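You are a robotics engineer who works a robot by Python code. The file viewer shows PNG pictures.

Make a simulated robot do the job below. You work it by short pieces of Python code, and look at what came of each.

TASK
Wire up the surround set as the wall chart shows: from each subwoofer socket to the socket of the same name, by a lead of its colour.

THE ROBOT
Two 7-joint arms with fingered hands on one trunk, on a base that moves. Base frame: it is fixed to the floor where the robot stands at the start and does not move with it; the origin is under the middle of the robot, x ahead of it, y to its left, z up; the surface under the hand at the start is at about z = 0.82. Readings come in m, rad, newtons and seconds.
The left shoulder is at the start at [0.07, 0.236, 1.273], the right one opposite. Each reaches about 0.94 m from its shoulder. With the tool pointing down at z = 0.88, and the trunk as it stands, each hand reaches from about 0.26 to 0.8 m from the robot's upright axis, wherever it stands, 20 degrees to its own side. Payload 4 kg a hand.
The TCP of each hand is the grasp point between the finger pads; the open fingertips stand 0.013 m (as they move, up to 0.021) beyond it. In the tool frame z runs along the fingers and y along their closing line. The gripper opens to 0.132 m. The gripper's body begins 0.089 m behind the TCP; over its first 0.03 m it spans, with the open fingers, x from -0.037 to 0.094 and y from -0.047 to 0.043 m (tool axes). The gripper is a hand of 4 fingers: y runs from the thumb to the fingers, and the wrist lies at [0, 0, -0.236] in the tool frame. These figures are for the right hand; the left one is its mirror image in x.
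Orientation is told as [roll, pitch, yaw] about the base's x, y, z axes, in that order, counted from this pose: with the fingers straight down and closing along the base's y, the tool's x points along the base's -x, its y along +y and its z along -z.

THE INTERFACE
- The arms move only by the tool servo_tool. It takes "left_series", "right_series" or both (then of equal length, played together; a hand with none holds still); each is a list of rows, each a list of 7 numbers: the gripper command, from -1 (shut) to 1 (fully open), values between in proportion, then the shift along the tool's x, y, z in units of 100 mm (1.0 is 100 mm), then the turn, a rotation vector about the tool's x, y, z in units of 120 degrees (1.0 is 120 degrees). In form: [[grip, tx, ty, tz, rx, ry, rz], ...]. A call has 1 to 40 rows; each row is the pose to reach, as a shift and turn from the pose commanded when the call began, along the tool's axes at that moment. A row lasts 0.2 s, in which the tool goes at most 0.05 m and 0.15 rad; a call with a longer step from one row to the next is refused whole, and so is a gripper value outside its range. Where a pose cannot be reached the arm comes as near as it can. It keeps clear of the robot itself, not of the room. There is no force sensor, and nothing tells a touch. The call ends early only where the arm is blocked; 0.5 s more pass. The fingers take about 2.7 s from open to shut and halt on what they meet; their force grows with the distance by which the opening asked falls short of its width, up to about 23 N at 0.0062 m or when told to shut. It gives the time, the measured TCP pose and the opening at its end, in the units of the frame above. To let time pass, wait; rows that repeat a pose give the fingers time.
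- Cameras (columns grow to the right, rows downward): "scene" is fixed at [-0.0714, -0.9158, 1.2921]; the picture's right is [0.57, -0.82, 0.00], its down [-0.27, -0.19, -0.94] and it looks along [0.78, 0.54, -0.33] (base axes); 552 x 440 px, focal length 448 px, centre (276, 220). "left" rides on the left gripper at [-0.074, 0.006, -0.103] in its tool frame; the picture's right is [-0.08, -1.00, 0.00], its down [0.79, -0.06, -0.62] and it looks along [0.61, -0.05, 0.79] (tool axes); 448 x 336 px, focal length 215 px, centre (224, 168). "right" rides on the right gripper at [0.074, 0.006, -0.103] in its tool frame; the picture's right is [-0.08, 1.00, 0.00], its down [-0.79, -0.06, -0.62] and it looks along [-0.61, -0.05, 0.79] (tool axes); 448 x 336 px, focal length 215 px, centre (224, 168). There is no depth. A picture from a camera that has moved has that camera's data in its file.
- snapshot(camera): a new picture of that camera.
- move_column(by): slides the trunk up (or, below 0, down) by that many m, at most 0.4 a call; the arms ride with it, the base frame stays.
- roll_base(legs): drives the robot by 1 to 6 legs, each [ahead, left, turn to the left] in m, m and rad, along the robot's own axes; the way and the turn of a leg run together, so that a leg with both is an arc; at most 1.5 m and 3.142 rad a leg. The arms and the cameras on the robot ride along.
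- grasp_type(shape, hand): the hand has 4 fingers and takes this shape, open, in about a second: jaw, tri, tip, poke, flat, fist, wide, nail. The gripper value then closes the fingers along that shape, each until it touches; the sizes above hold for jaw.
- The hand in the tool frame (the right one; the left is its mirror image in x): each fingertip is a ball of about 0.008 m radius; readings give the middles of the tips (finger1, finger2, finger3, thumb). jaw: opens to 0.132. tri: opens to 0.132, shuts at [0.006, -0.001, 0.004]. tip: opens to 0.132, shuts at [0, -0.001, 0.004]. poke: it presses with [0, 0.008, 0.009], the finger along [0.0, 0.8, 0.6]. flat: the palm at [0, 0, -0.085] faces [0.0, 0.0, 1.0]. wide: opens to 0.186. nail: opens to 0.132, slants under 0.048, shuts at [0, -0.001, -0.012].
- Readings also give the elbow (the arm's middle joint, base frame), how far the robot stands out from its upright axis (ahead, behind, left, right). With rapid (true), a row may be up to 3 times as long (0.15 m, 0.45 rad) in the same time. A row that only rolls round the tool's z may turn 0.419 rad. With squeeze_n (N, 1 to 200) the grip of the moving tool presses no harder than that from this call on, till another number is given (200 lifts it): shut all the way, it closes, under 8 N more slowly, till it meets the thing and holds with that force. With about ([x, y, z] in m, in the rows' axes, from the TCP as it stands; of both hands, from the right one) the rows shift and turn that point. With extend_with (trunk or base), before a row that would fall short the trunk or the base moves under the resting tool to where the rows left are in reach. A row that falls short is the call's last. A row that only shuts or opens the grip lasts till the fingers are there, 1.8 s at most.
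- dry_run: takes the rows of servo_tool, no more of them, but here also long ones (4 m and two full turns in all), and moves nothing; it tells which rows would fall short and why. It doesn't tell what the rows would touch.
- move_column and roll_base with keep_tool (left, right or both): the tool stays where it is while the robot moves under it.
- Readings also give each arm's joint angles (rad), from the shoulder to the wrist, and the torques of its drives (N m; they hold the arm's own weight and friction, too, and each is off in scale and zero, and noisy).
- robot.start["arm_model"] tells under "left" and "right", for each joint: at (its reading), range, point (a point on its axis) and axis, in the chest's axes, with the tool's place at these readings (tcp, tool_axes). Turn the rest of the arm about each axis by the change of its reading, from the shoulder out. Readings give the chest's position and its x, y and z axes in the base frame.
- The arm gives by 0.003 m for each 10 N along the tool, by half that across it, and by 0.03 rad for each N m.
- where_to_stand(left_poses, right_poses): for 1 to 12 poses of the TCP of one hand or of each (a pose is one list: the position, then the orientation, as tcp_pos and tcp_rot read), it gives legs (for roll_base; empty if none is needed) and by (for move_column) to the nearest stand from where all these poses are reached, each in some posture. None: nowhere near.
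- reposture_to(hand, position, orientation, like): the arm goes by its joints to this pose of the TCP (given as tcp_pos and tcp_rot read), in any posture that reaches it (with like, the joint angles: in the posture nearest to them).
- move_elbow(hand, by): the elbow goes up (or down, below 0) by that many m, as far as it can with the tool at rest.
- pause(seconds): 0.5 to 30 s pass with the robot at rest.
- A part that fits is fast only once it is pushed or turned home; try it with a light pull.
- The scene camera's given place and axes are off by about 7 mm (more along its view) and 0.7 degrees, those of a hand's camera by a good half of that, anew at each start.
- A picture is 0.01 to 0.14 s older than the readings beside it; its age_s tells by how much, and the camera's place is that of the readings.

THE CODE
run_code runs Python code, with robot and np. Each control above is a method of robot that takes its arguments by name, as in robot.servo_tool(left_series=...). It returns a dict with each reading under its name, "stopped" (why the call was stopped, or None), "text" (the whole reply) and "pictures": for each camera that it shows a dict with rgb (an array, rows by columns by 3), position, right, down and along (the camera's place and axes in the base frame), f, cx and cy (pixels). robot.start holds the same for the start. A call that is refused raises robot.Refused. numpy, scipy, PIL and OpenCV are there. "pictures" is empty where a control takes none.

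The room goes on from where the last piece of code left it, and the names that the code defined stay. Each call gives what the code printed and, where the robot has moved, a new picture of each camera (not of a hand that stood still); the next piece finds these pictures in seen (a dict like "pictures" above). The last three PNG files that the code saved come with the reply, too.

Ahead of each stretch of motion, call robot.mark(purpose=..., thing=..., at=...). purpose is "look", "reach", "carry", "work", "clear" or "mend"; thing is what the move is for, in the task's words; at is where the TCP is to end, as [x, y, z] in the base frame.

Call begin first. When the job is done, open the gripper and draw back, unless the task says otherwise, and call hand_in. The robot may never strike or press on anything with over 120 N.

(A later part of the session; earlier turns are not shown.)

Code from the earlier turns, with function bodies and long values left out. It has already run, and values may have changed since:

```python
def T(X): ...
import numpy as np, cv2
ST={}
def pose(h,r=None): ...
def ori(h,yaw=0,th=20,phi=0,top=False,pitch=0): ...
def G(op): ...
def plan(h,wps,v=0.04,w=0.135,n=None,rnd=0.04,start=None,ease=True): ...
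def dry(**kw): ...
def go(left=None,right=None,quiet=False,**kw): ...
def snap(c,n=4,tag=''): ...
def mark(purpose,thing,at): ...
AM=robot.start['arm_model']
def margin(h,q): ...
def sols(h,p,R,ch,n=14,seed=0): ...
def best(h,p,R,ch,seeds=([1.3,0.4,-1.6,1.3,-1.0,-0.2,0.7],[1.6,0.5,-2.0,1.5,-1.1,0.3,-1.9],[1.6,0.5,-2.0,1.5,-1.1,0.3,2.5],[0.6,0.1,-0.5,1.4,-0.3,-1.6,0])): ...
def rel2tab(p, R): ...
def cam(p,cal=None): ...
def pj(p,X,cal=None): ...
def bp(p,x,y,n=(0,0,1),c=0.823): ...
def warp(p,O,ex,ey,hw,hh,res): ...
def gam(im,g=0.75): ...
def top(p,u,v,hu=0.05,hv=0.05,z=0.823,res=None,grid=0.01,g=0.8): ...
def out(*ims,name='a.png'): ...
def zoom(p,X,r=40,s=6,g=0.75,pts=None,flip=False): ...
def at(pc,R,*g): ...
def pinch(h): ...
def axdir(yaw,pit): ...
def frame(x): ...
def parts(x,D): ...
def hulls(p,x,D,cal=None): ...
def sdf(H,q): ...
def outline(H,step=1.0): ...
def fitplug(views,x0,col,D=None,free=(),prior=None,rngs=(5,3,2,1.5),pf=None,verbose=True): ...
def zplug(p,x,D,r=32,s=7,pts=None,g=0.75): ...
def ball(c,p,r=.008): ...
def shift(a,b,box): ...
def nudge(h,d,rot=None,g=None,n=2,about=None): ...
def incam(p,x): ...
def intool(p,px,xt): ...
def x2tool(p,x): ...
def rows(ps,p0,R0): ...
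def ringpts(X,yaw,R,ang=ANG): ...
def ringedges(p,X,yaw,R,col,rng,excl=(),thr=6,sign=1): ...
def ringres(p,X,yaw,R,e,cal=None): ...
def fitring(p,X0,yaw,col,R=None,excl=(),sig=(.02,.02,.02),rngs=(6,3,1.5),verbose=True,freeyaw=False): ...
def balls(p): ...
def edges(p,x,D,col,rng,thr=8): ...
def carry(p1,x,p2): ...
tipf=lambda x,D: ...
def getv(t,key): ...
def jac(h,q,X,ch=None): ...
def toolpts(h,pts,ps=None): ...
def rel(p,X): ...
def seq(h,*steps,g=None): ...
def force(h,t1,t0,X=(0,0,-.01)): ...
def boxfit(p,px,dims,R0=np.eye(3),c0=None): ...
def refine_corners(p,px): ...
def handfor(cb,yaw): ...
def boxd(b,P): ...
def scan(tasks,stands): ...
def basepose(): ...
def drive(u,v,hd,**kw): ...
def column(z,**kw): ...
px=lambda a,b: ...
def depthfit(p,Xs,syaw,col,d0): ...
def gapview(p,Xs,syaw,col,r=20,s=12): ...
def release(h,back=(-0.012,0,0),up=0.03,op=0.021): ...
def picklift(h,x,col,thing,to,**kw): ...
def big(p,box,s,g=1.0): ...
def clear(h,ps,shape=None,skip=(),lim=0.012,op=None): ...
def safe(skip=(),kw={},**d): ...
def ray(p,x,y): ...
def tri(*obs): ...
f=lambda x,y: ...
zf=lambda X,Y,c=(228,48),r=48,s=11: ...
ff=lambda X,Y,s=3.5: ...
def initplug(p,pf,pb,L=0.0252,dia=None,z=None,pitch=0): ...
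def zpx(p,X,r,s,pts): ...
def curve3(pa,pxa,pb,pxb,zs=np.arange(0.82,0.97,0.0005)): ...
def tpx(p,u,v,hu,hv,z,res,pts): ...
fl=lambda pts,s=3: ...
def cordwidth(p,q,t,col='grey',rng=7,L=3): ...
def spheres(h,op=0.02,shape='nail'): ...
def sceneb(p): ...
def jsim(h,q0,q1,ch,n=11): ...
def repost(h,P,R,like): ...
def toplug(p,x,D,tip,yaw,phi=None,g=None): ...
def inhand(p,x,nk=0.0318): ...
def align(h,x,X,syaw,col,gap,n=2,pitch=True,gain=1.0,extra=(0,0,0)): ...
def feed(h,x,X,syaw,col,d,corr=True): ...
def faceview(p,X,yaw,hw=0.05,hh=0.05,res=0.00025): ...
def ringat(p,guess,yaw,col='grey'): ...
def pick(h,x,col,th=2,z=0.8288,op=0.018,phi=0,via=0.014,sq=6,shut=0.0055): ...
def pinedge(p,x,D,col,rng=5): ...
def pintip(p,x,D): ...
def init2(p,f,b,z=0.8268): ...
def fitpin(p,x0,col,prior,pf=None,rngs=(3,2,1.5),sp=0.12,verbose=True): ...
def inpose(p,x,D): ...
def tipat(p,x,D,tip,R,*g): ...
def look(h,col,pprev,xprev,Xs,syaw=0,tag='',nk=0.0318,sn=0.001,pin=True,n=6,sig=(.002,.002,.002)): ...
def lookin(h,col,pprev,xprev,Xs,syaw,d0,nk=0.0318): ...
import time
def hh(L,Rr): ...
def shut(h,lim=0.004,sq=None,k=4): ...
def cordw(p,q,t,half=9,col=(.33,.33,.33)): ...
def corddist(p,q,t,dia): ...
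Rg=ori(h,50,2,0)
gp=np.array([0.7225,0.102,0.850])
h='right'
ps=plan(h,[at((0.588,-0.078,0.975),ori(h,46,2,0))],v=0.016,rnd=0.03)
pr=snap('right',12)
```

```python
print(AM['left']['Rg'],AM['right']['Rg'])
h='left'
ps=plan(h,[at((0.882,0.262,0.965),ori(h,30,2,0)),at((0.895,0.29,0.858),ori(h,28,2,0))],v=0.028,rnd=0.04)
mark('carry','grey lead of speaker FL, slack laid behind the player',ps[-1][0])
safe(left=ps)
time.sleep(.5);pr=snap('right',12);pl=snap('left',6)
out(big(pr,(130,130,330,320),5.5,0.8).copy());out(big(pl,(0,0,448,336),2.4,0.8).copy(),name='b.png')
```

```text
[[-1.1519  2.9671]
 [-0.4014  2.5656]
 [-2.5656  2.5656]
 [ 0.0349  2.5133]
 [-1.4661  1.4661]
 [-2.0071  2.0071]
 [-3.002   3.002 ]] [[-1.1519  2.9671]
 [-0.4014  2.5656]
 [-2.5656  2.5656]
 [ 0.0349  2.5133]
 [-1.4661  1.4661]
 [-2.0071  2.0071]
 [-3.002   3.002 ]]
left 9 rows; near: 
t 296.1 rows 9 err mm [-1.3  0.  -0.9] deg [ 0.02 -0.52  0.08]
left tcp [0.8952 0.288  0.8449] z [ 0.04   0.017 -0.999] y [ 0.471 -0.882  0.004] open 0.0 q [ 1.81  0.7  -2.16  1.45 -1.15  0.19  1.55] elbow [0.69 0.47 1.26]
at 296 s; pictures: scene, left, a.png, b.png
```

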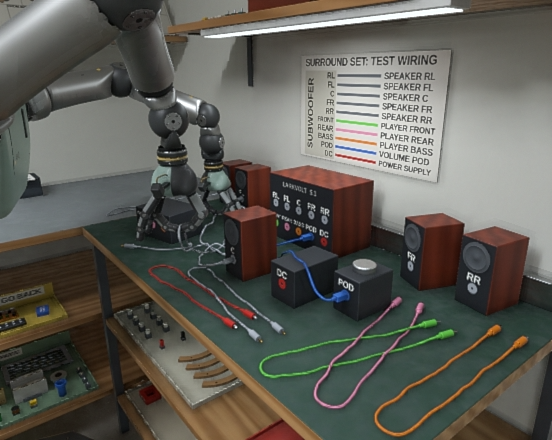

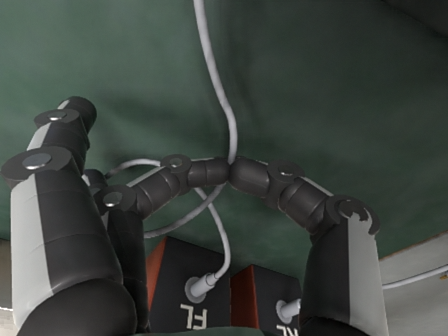

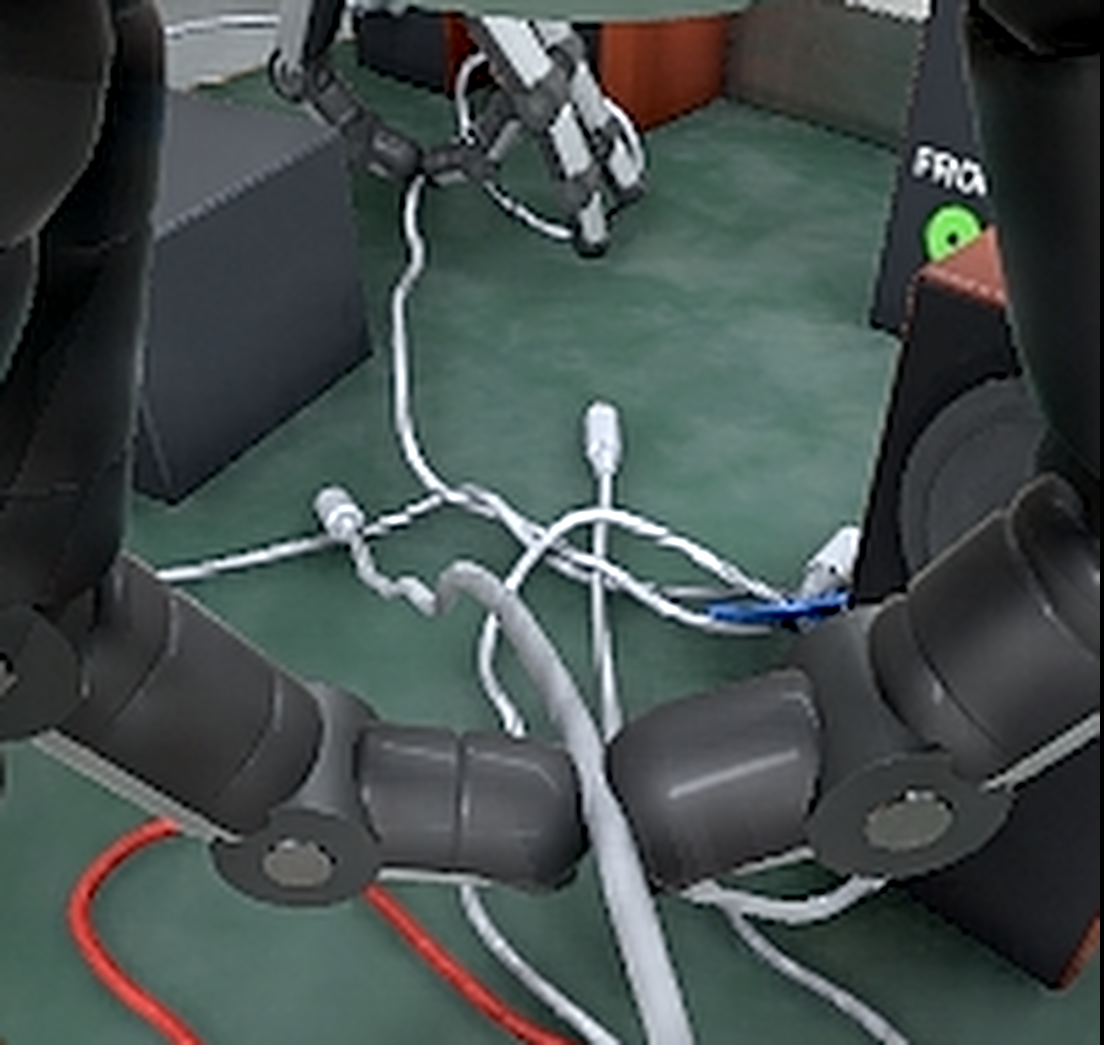

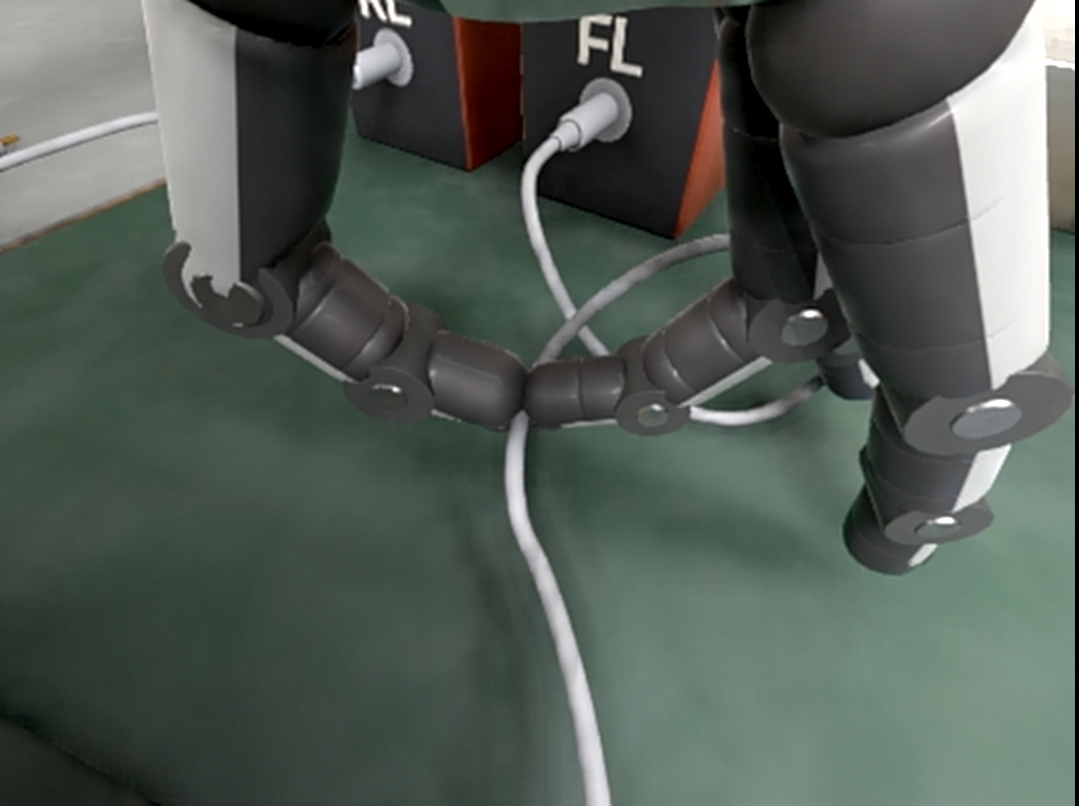

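```python
pr=snap('right',24);sb=sceneb(snap('scene',16))
out(top(pr,0.77,0.08,0.10,0.12,z=0.825,res=0.00025,grid=0.01))
out(zoom(sb,[0.72,0.06,0.87],r=45,s=10),name='b.png')
```

```text
at 296 s; pictures: a.png, b.png
```

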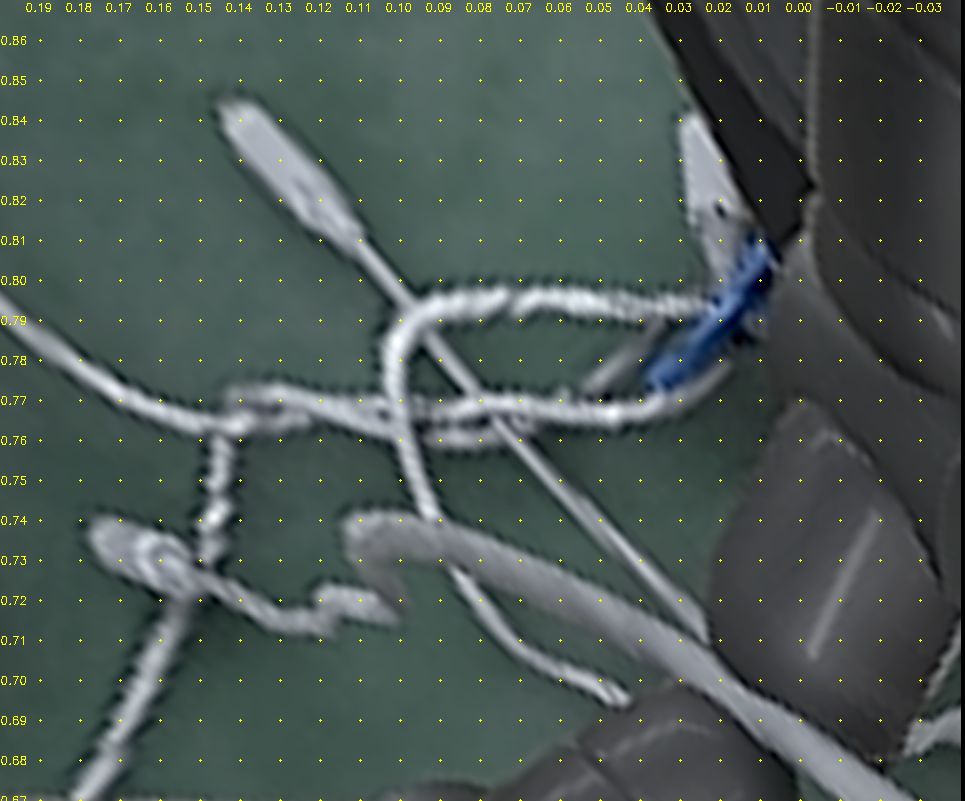

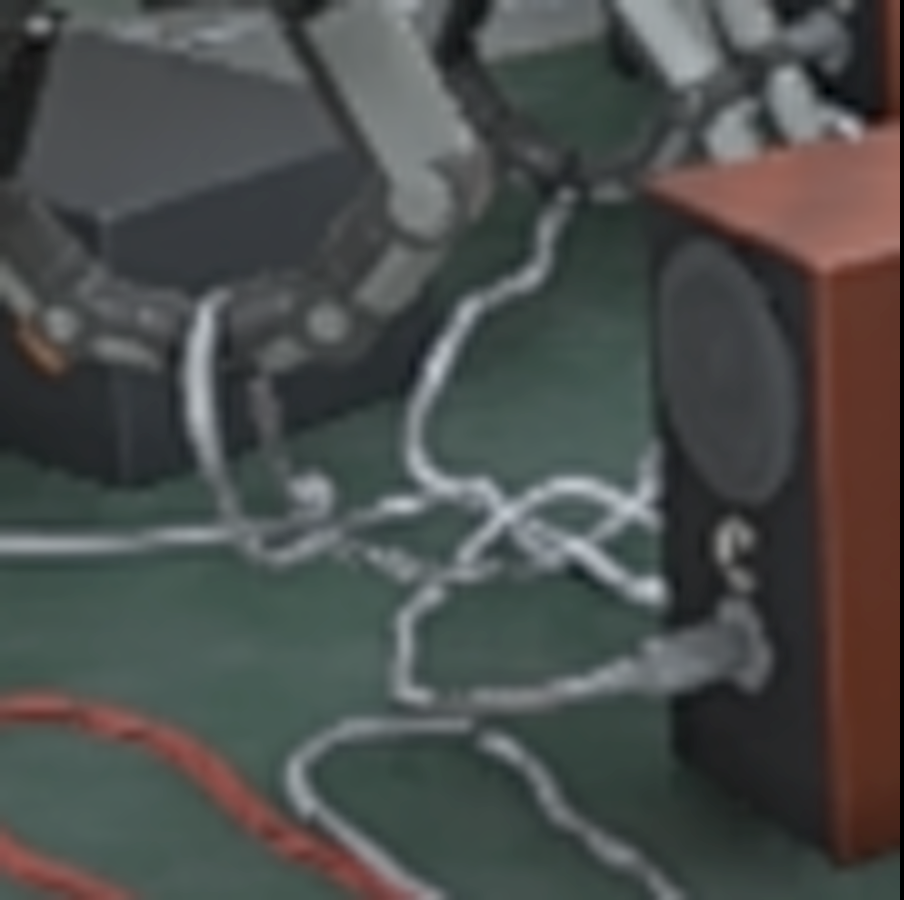

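```python
h='left';P,R=pose(h);pc=pinch(h)
ps=[(P,R,G(0.016))]+plan(h,[at(pc+[-0.004,-0.006,0.04],ori(h,24,2,0),G(0.016)),at((0.845,0.19,0.945),ori(h,-35,2,4),G(0.014)),at((0.785,0.085,0.915),ori(h,-80,2,8),G(0.013)),at((0.767,0.056,0.878),ori(h,-90,2,8),G(0.013))],v=0.03,w=0.14,rnd=0.04)
ps=[(p,R_,max(g,G(0.013))) for p,R_,g in ps]
hh(ps,[pose('right')])
mark('reach','grey lead of speaker FL, where it lies over the loose grey lead',ps[-1][0])
safe(left=ps)
time.sleep(.5);pl=snap('left',16);pr=snap('right',12)
out(big(pl,(0,0,448,336),2.8,0.8).copy());out(big(pr,(130,130,330,320),5,0.8).copy(),name='b.png')
out(top(pl,0.77,0.07,0.06,0.08,z=0.826,res=0.00016,grid=0.01),name='c.png')
```

```text
hands apart 0.140 at row 18 (spare-tip)
left 19 rows; near: 
t 301.7 rows 19 err mm [-0.1 -0.1 -0.2] deg [-0.08  0.02 -0.11]
left tcp [0.7627 0.0555 0.8661] z [-0.139 -0.036 -0.99 ] y [-0.99   0.002  0.139] open 0.0137 q [ 1.89  0.22 -2.21  1.52 -0.98  0.48  0.05] elbow [0.7  0.31 1.3 ]
at 302 s; pictures: scene, left, a.png, b.png, c.png
```

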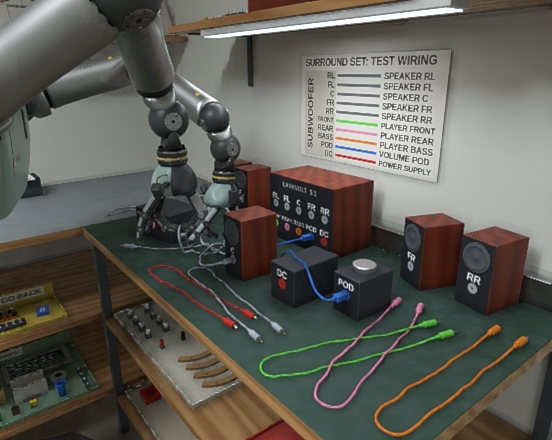

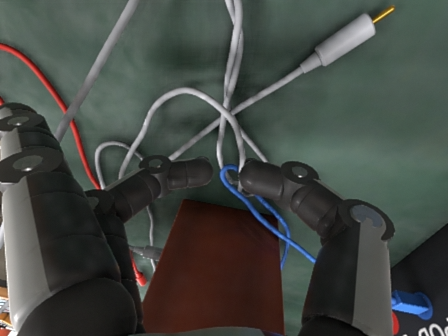

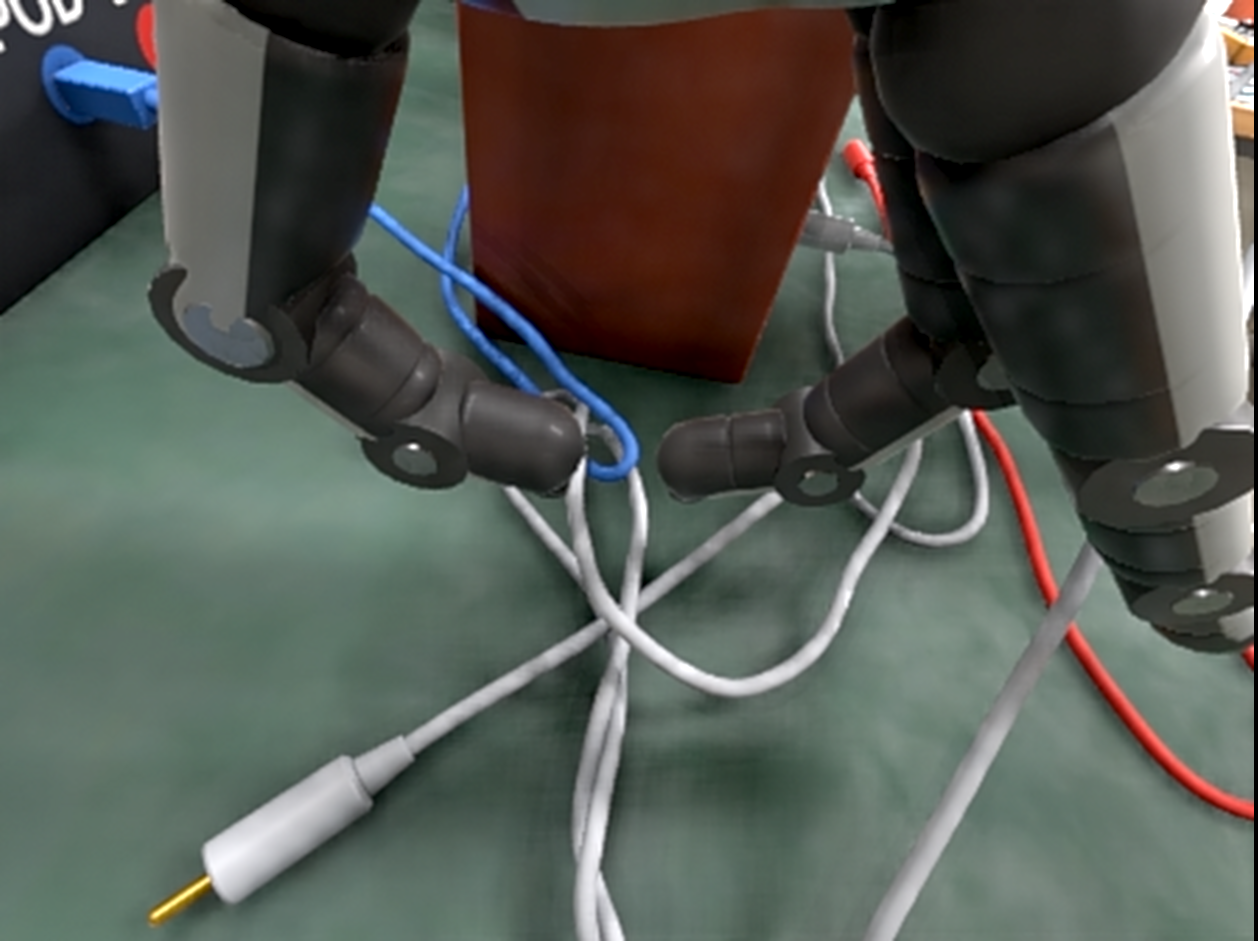

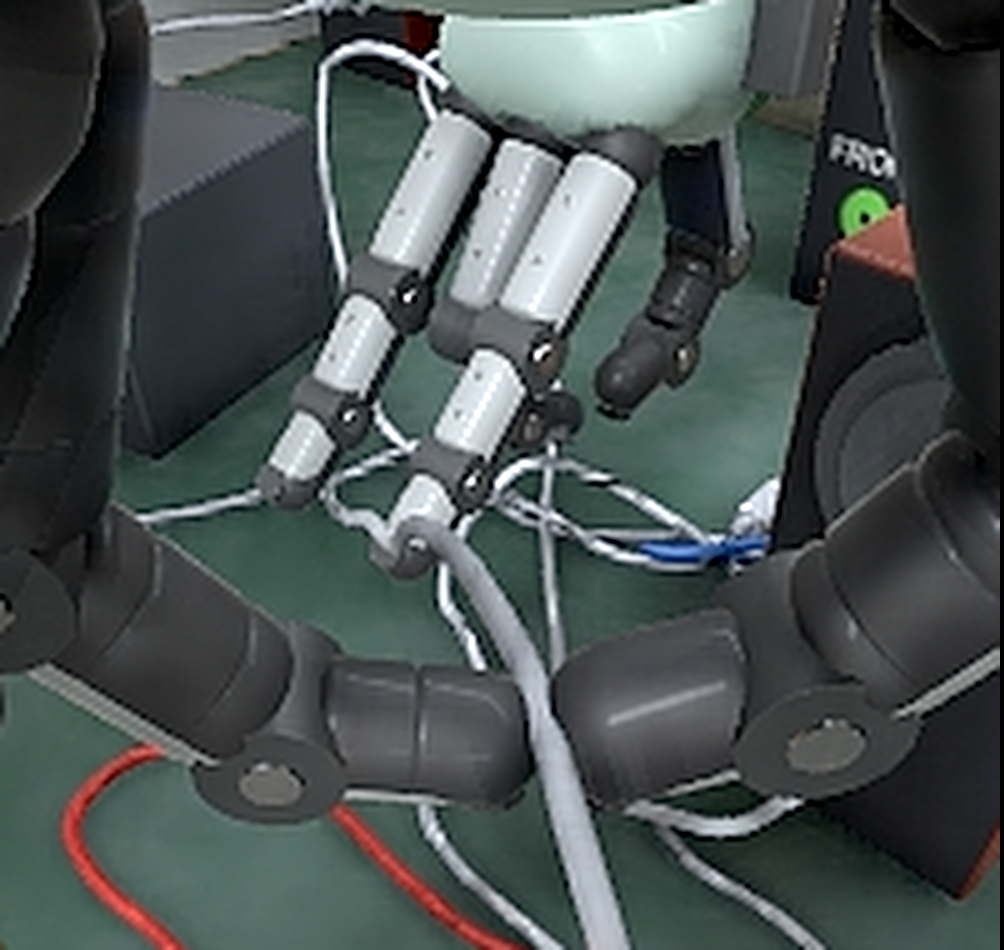

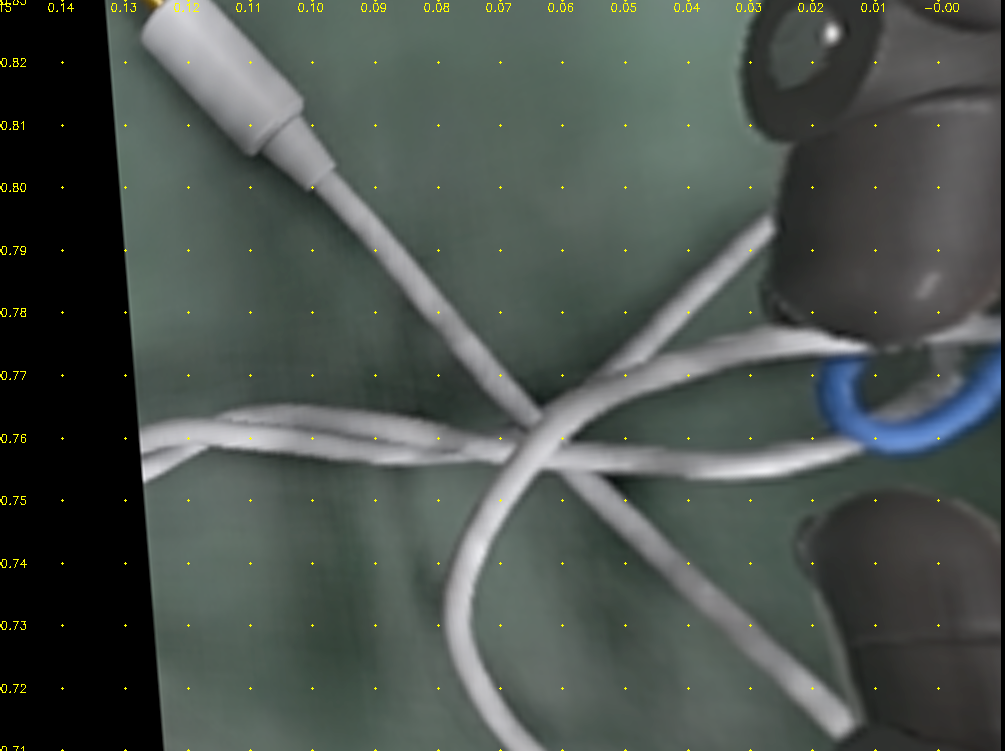

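```python
f2=lambda x,y:(447.5-x/2.8,335.5-y/2.8)
for nm,q,t in [('g3L',f2(641,515),(0,1)),('g3L',f2(638,545),(.1,-1)),('g3L',f2(632,580),(.13,-1)),('g2A',f2(545,535),(.75,1)),('g2B',f2(577,520),(0.05,1)),('g2B',f2(590,570),(.35,1)),('g2B',f2(665,660),(1,.75)),('g2B',f2(740,687),(1,0)),('g2B',f2(820,645),(1,-1)),('g2B',f2(855,575),(.5,-1)),('a',f2(690,568),(1,-.7)),('a',f2(745,525),(1,-.7)),('a',f2(560,655),(1,-.65)),('a',f2(480,702),(1,-.65)),('b',f2(1010,710),(1,-2)),('b',f2(930,850),(1,-1.8)),('b',f2(1075,590),(1,-2))]:
    cordw.__defaults__=(5.5 if nm!='b' else 9,(.33,.33,.33))
    c,w,X,ang=corddist(pl,q,t,0.004);print(nm,c.round(1),round(w,2),X.round(4))
print(T(np.array(ST['left_tcp_pos'])),pose('left')[0]+np.array(ST['left_fingertips'])@pose('left')[1].T)
fr=lambda x,y:(329.5-x/5,319.5-y/5)
G3=np.array([fr(*q) for q in [(500,498),(530,508),(555,520),(580,538),(610,555),(645,565),(690,565)]])
curve3(pl,[f2(641,515),f2(638,545),f2(632,580)],pr,G3)
G2=np.array([fr(*q) for q in [(470,530),(490,500),(515,475),(550,462),(590,472),(640,497),(690,530)]])
curve3(pl,[f2(577,520),f2(590,570),f2(620,622),f2(665,660),f2(740,687)],pr,G2)
A=np.array([fr(*q) for q in [(553,440),(548,480),(546,530),(550,600),(558,670)]])
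curve3(pl,[f2(745,525),f2(690,568),f2(650,595),f2(590,635),f2(560,655)],pr,A);
```

```text
g3L [218.1 151.6] 3.5 [ 0.7483 -0.0121  0.7684]
g3L [219.2 140.8] 5.0 [0.7552 0.0378 0.8225]
g3L [221.5 128.3] 5.3 [0.7564 0.0505 0.8245]
g2A [251.9 145.1] 4.1 [0.7836 0.0146 0.7864]
g2B [241.4 149.8] 6.2 [0.7735 0.0525 0.8517]
g2B [236.3 132.1] 4.3 [0.7667 0.0292 0.7906]
g2B [209.6 100.3] 5.2 [0.7433 0.0633 0.8061]
g2B [183.2  90. ] 5.4 [0.7215 0.0678 0.8038]
g2B [155.  105.5] 5.5 [0.701  0.0565 0.8138]
g2B [143.  130.6] 5.1 [0.689  0.0341 0.8177]
a [201.7 133.5] 5.2 [0.7411 0.0432 0.8241]
a [182.1 149. ] 5.1 [0.727  0.031  0.8315]
a [247.9 102.1] 5.9 [0.7731 0.0727 0.8228]
a [276.4  85.3] 6.0 [0.7905 0.0839 0.8154]
b [87.7 82.4] 8.0 [0.6728 0.0806 0.8436]
b [114.4  31.4] 6.0 [0.6547 0.0971 0.7718]
b [ 65.9 126. ] -4.3 [ 0.5697 -0.0043  0.7725]
[0.7627 0.0555 0.8661] [[0.6663 0.0795 0.8882]
 [0.7496 0.056  0.8792]
 [0.6648 0.0324 0.891 ]
 [0.7811 0.0572 0.8759]]
[0.7567 0.0363 0.835 ] 0.11
[0.7569 0.0457 0.8345] 0.1
[0.7577 0.0559 0.834 ] 0.09
[0.7735 0.0492 0.847 ] 0.11
[0.769  0.0638 0.8495] 0.1
[0.7612 0.0749 0.849 ] 0.03
[0.7504 0.08   0.8445] 0.07
[0.7317 0.0806 0.8365] 1.19
[0.7322 0.0445 0.8485] 0.04
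[0.7449 0.0559 0.8435] 0.06
[0.754  0.0635 0.8415] 0.03
[0.7668 0.0742 0.839 ] 0.02
[0.7727 0.0791 0.8375] 0.02
at 302 s; pictures: none, as the robot has not moved
```

```python
h='left';pl0=pl;Rg=ori(h,-90,2,3)
ps=plan(h,[at((0.756,0.039,0.853),Rg,G(0.013))],v=0.012)
safe(left=ps)
time.sleep(.5);pl=snap('left',16);pr=snap('right',12)
out(big(pl,(130,60,330,230),6,0.8).copy());out(big(pr,(150,150,310,290),5,0.8).copy(),name='b.png')
out(top(pl,0.76,0.05,0.04,0.05,z=0.83,res=0.00012,grid=0.01),name='c.png')
```

```text
left 5 rows; near: 
t 303.0 rows 5 err mm [-1.1  0.1  1.9] deg [ 0.28  0.44 -0.24]
left tcp [0.7517 0.0387 0.8429] z [-0.06  -0.03  -0.998] y [-0.998  0.004  0.06 ] open 0.0137 q [ 1.87  0.18 -2.21  1.56 -0.94  0.35  0.14] elbow [0.69 0.29 1.3 ]
at 303 s; pictures: scene, left, a.png, b.png, c.png
```

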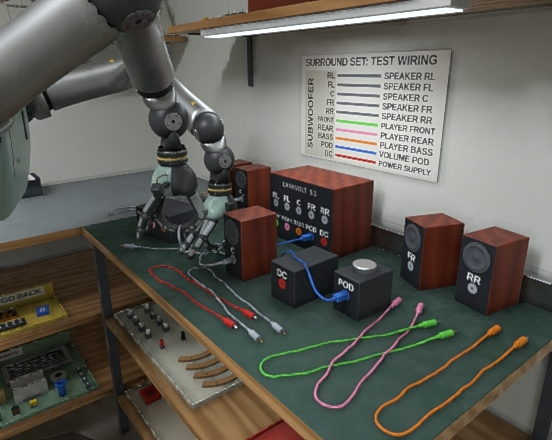

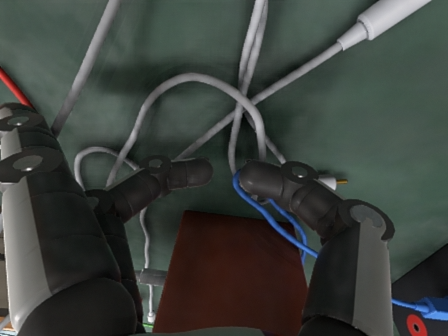

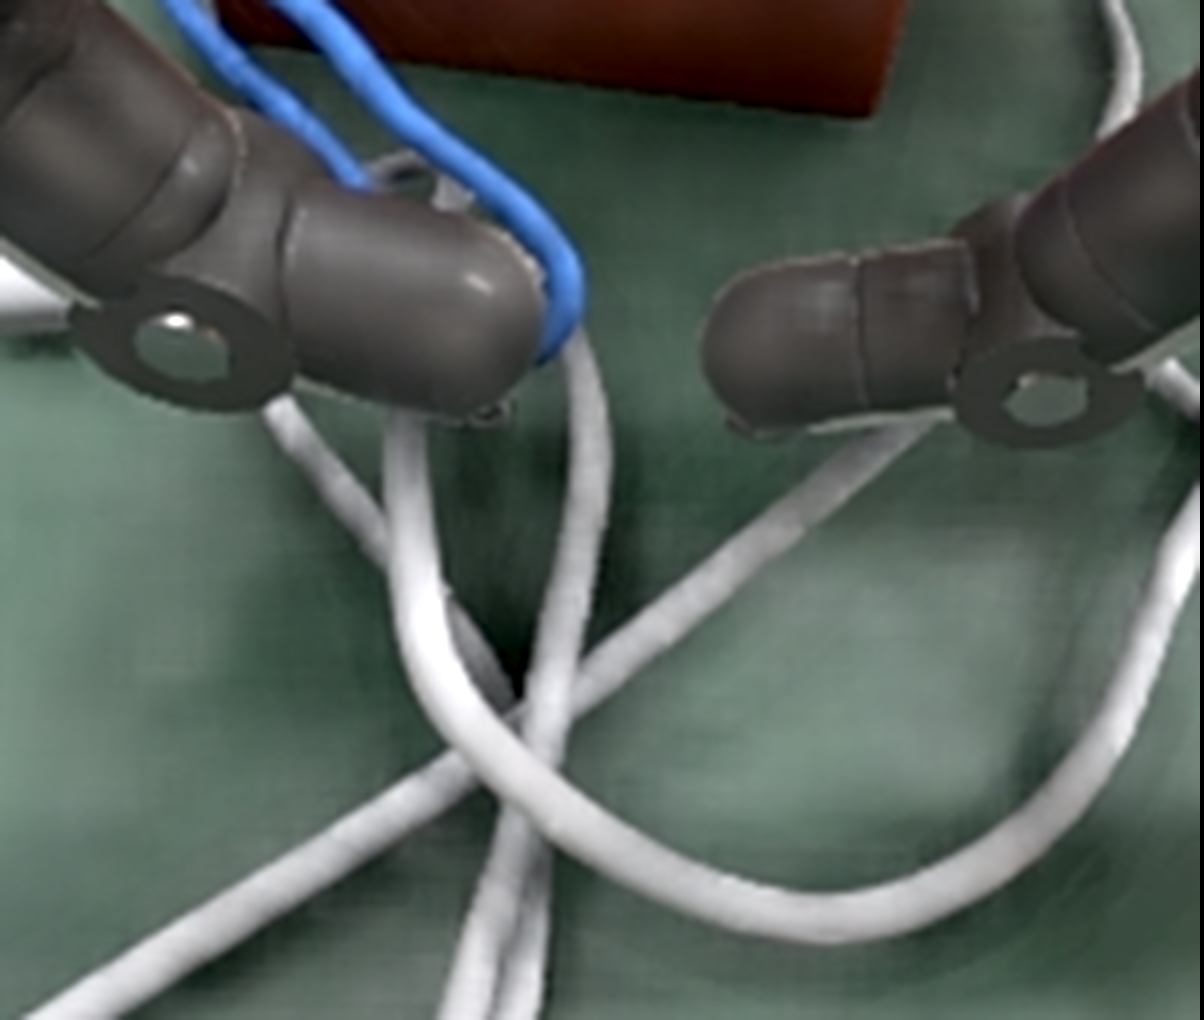

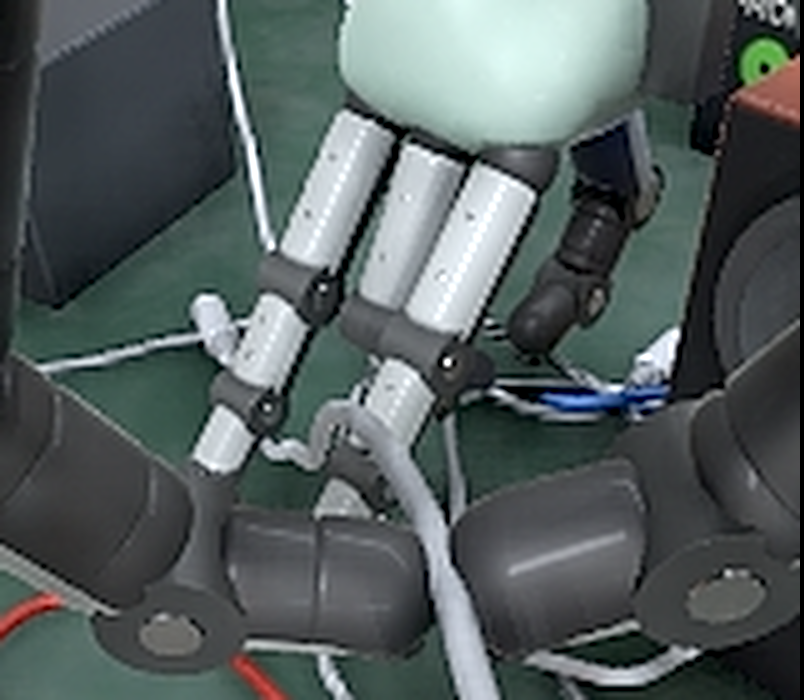

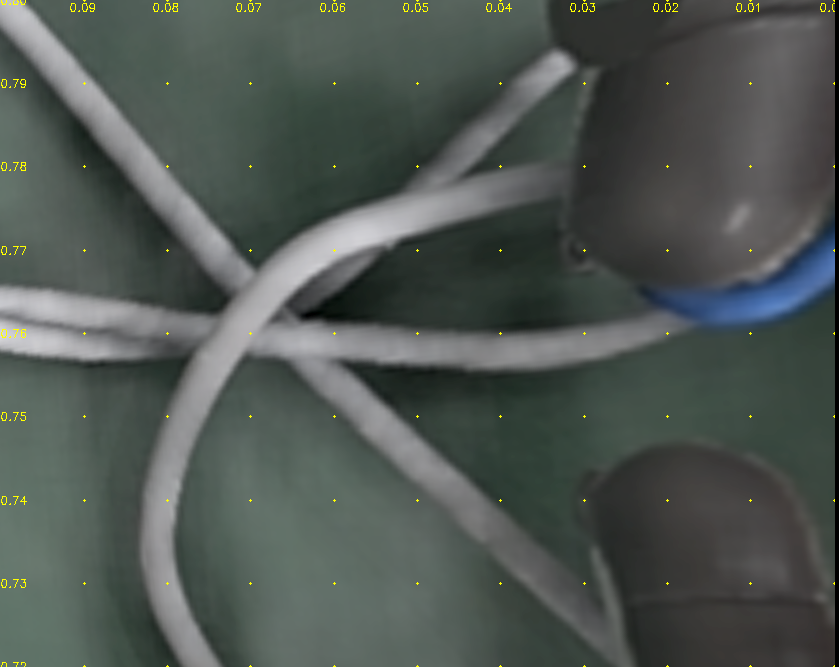

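```python
f3=lambda x,y:(329.5-x/6,229.5-y/6)
cordw.__defaults__=(5.5,(.33,.33,.33))
Cb=np.array([cordw(pl,f3(*q),(0.05,-1))[0] for q in [(572,350),(585,400),(589,450),(583,520),(570,590),(557,660),(545,735)]]);print(Cb.round(1),[round(cordw(pl,q,(0.05,-1))[1],1) for q in Cb])
Ca=[cordw(pl0,q,(0.05,-1))[0] for q in [f2(641,515),f2(638,545),f2(632,580)]]
curve3(pl0,Ca,pl,Cb,zs=np.arange(0.81,0.86,0.0005))
tri((pl0,*f2(628,609)),(pl,*f3(550,705)))
print(cam(pl0)[0],cam(pl)[0],pinch('left'))
```

```text
[[233.  171.1]
 [231.5 162.8]
 [230.9 154.5]
 [232.  142.8]
 [234.5 131.2]
 [237.  119.5]
 [238.7 107. ]] [np.float64(4.5), np.float64(5.7), np.float64(6.6), np.float64(6.8), np.float64(7.1), np.float64(7.0), np.float64(6.8)]
[0.7577 0.0442 0.846 ] 0.06
[0.7574 0.0505 0.842 ] 0.02
[0.7582 0.0596 0.8405] 0.06
tri [0.7588 0.0688 0.8417] [array([-0.2, -1.3]), array([0.3, 1.7])]
[0.7725 0.1323 0.9673] [0.7539 0.1171 0.9435] [0.755  0.039  0.8549]
at 303 s; pictures: none, as the robot has not moved
```

```python
h='left';P,R=pose(h);d=np.array([0.7565,0.040,0.8335])-pinch(h)
ps=nudge(h,d,n=3);ps+=[(ps[-1][0],ps[-1][1],-1.0)]
mark('reach','grey lead of speaker FL, where it lies over the loose grey lead',ps[-1][0])
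go(left=ps,squeeze_n=6);pl=shut(h)
out(big(pl,(130,60,330,230),5,0.8).copy())
```

```text
t 305.2 rows 4 err mm [1.3 0.2 0.1] deg [0.   0.   0.11]
left tcp [0.7546 0.0399 0.8216] z [-0.06  -0.03  -0.998] y [-0.998  0.002  0.06 ] open 0.0 q [ 1.83  0.17 -2.23  1.53 -0.93  0.33  0.12] elbow [0.7  0.29 1.28]
closed 0.0 [0.7578 0.0402 0.8336]
at 305 s; pictures: scene, left, a.png
```

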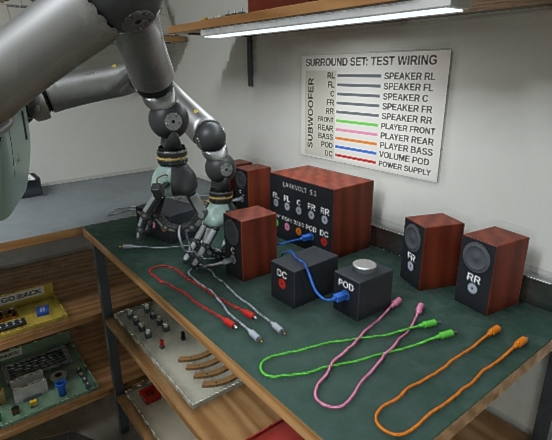

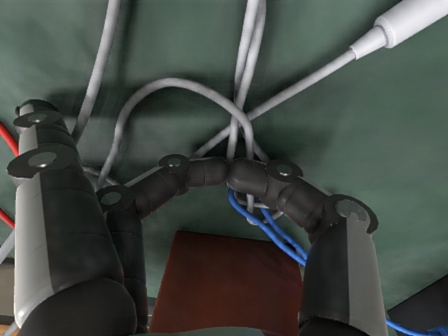

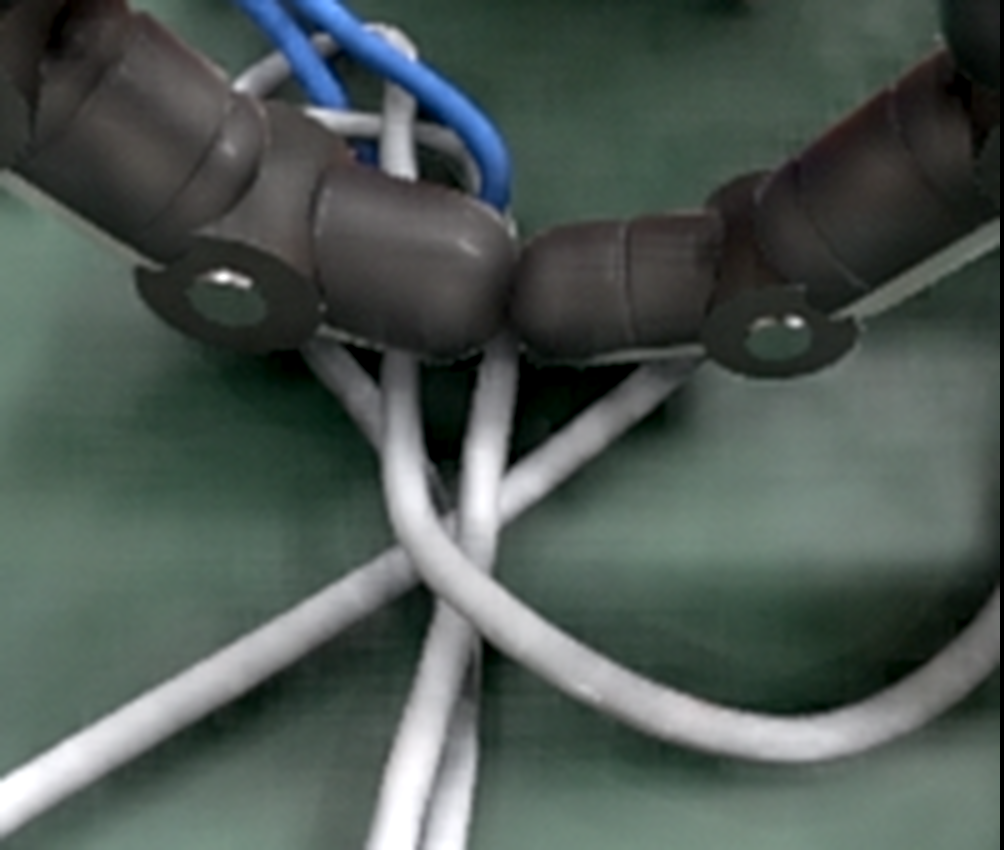

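```python
h='left'
ps=plan(h,[at((0.760,0.046,0.872),ori(h,-90,2,3))],v=0.012)
mark('work','grey lead of speaker FL, lifted off the loose grey lead',ps[-1][0])
go(left=ps,squeeze_n=8)
time.sleep(.5);pl=snap('left',12);pr=snap('right',12)
out(big(pl,(100,0,400,260),4,0.8).copy());out(big(pr,(150,150,310,290),5,0.8).copy(),zoom(sceneb(snap('scene',12)),[0.75,0.06,0.86],r=35,s=10),name='b.png')
```

```text
t 306.9 rows 5 err mm [-0.8  1.6  0. ] deg [-0.01  0.15 -0.17]
left tcp [0.756  0.0472 0.86  ] z [-0.055 -0.035 -0.998] y [-0.998  0.003  0.055] open 0.0 q [ 1.9   0.2  -2.21  1.59 -0.95  0.36  0.13] elbow [0.7  0.31 1.31]
at 307 s; pictures: scene, left, a.png, b.png
```

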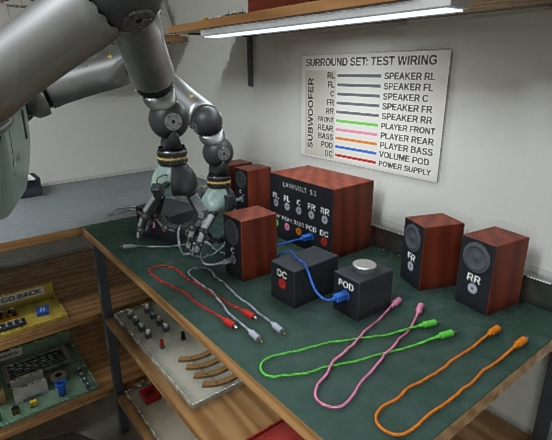

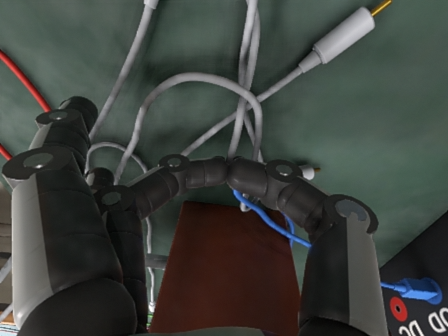

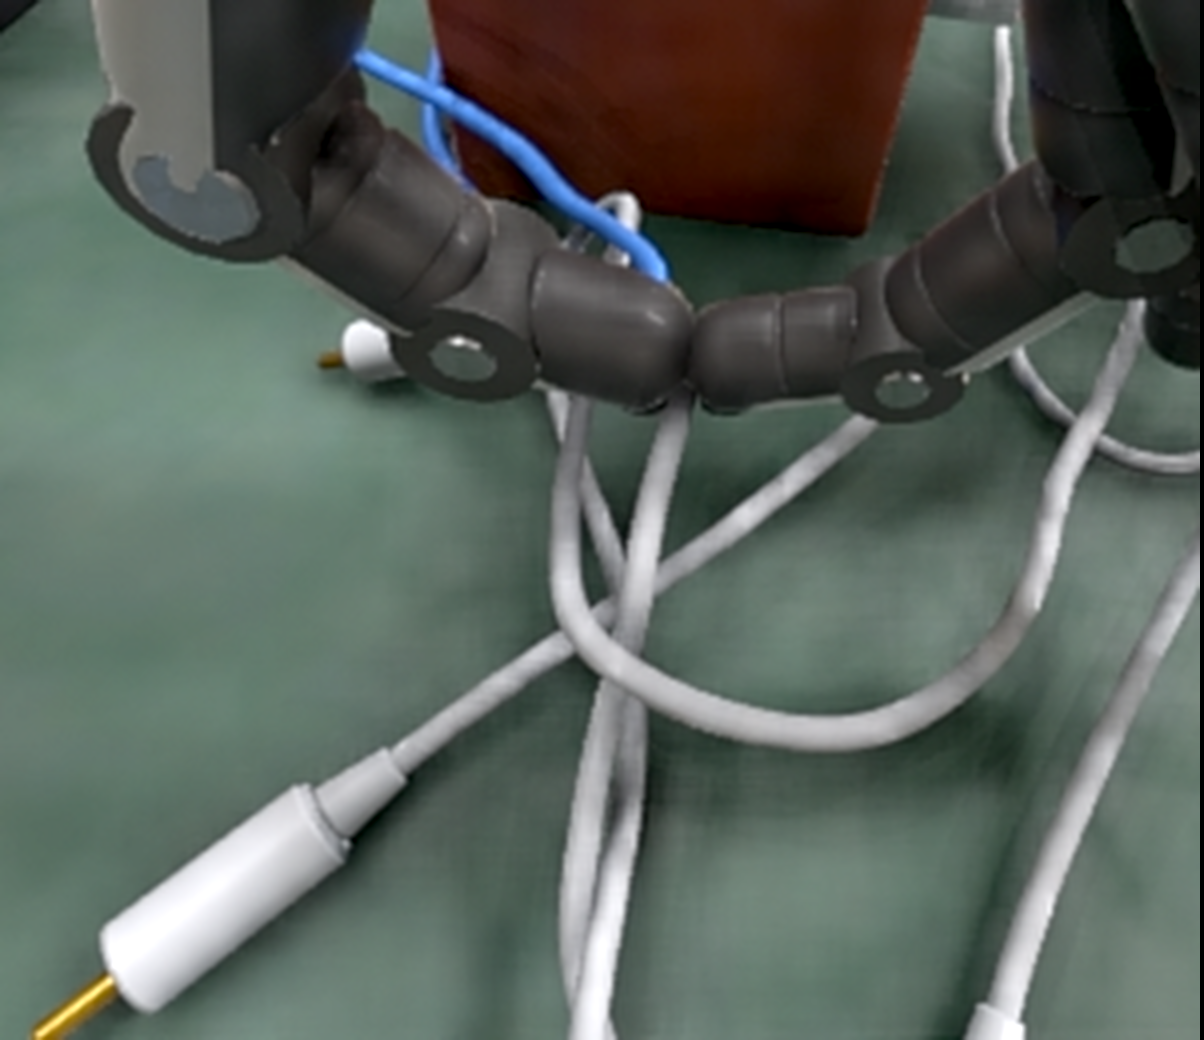

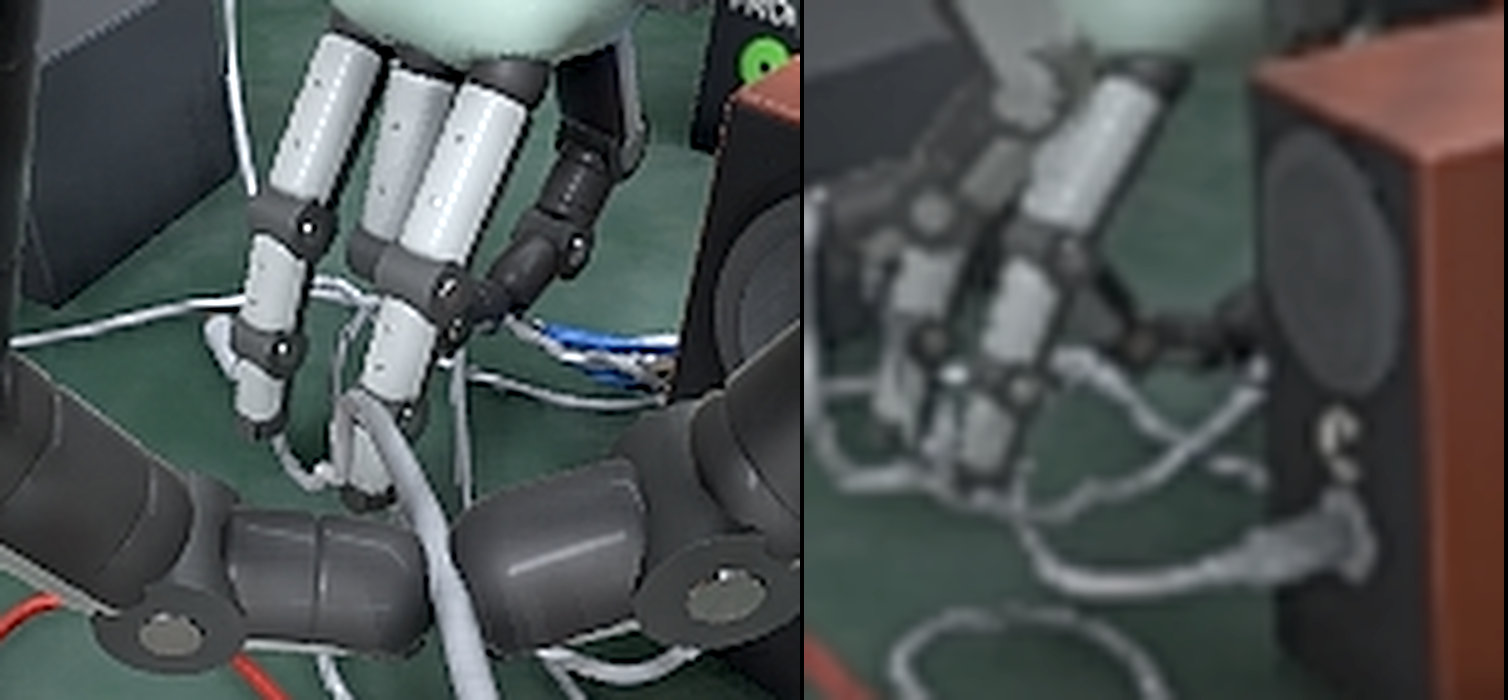

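```python
h='right'
ps=plan(h,[at((0.553,-0.150,0.972),ori(h,48,2,0))],v=0.014)
mark('work','loose grey lead (for speaker FR), drawn out of the heap',ps[-1][0])
safe(right=ps)
time.sleep(.5);pl=snap('left',12);pr=snap('right',12)
out(big(pl,(50,0,400,260),3.4,0.8).copy());out(big(pr,(120,130,340,300),4,0.8).copy(),zoom(sceneb(snap('scene',12)),[0.72,0.04,0.86],r=45,s=8),name='b.png')
```

```text
right 8 rows; near: 
t 309.3 rows 8 err mm [ 2.   1.1 -0.6] deg [ 0.21 -0.03  0.29]
right tcp [ 0.5534 -0.1469  0.9592] z [ 0.024  0.03  -0.999] y [-0.746  0.665  0.002] open 0.0002 q [ 2.24  0.74 -2.16  2.31 -1.13  0.27  0.32] elbow [ 0.36 -0.36  1.37]
at 309 s; pictures: scene, right, a.png, b.png
```

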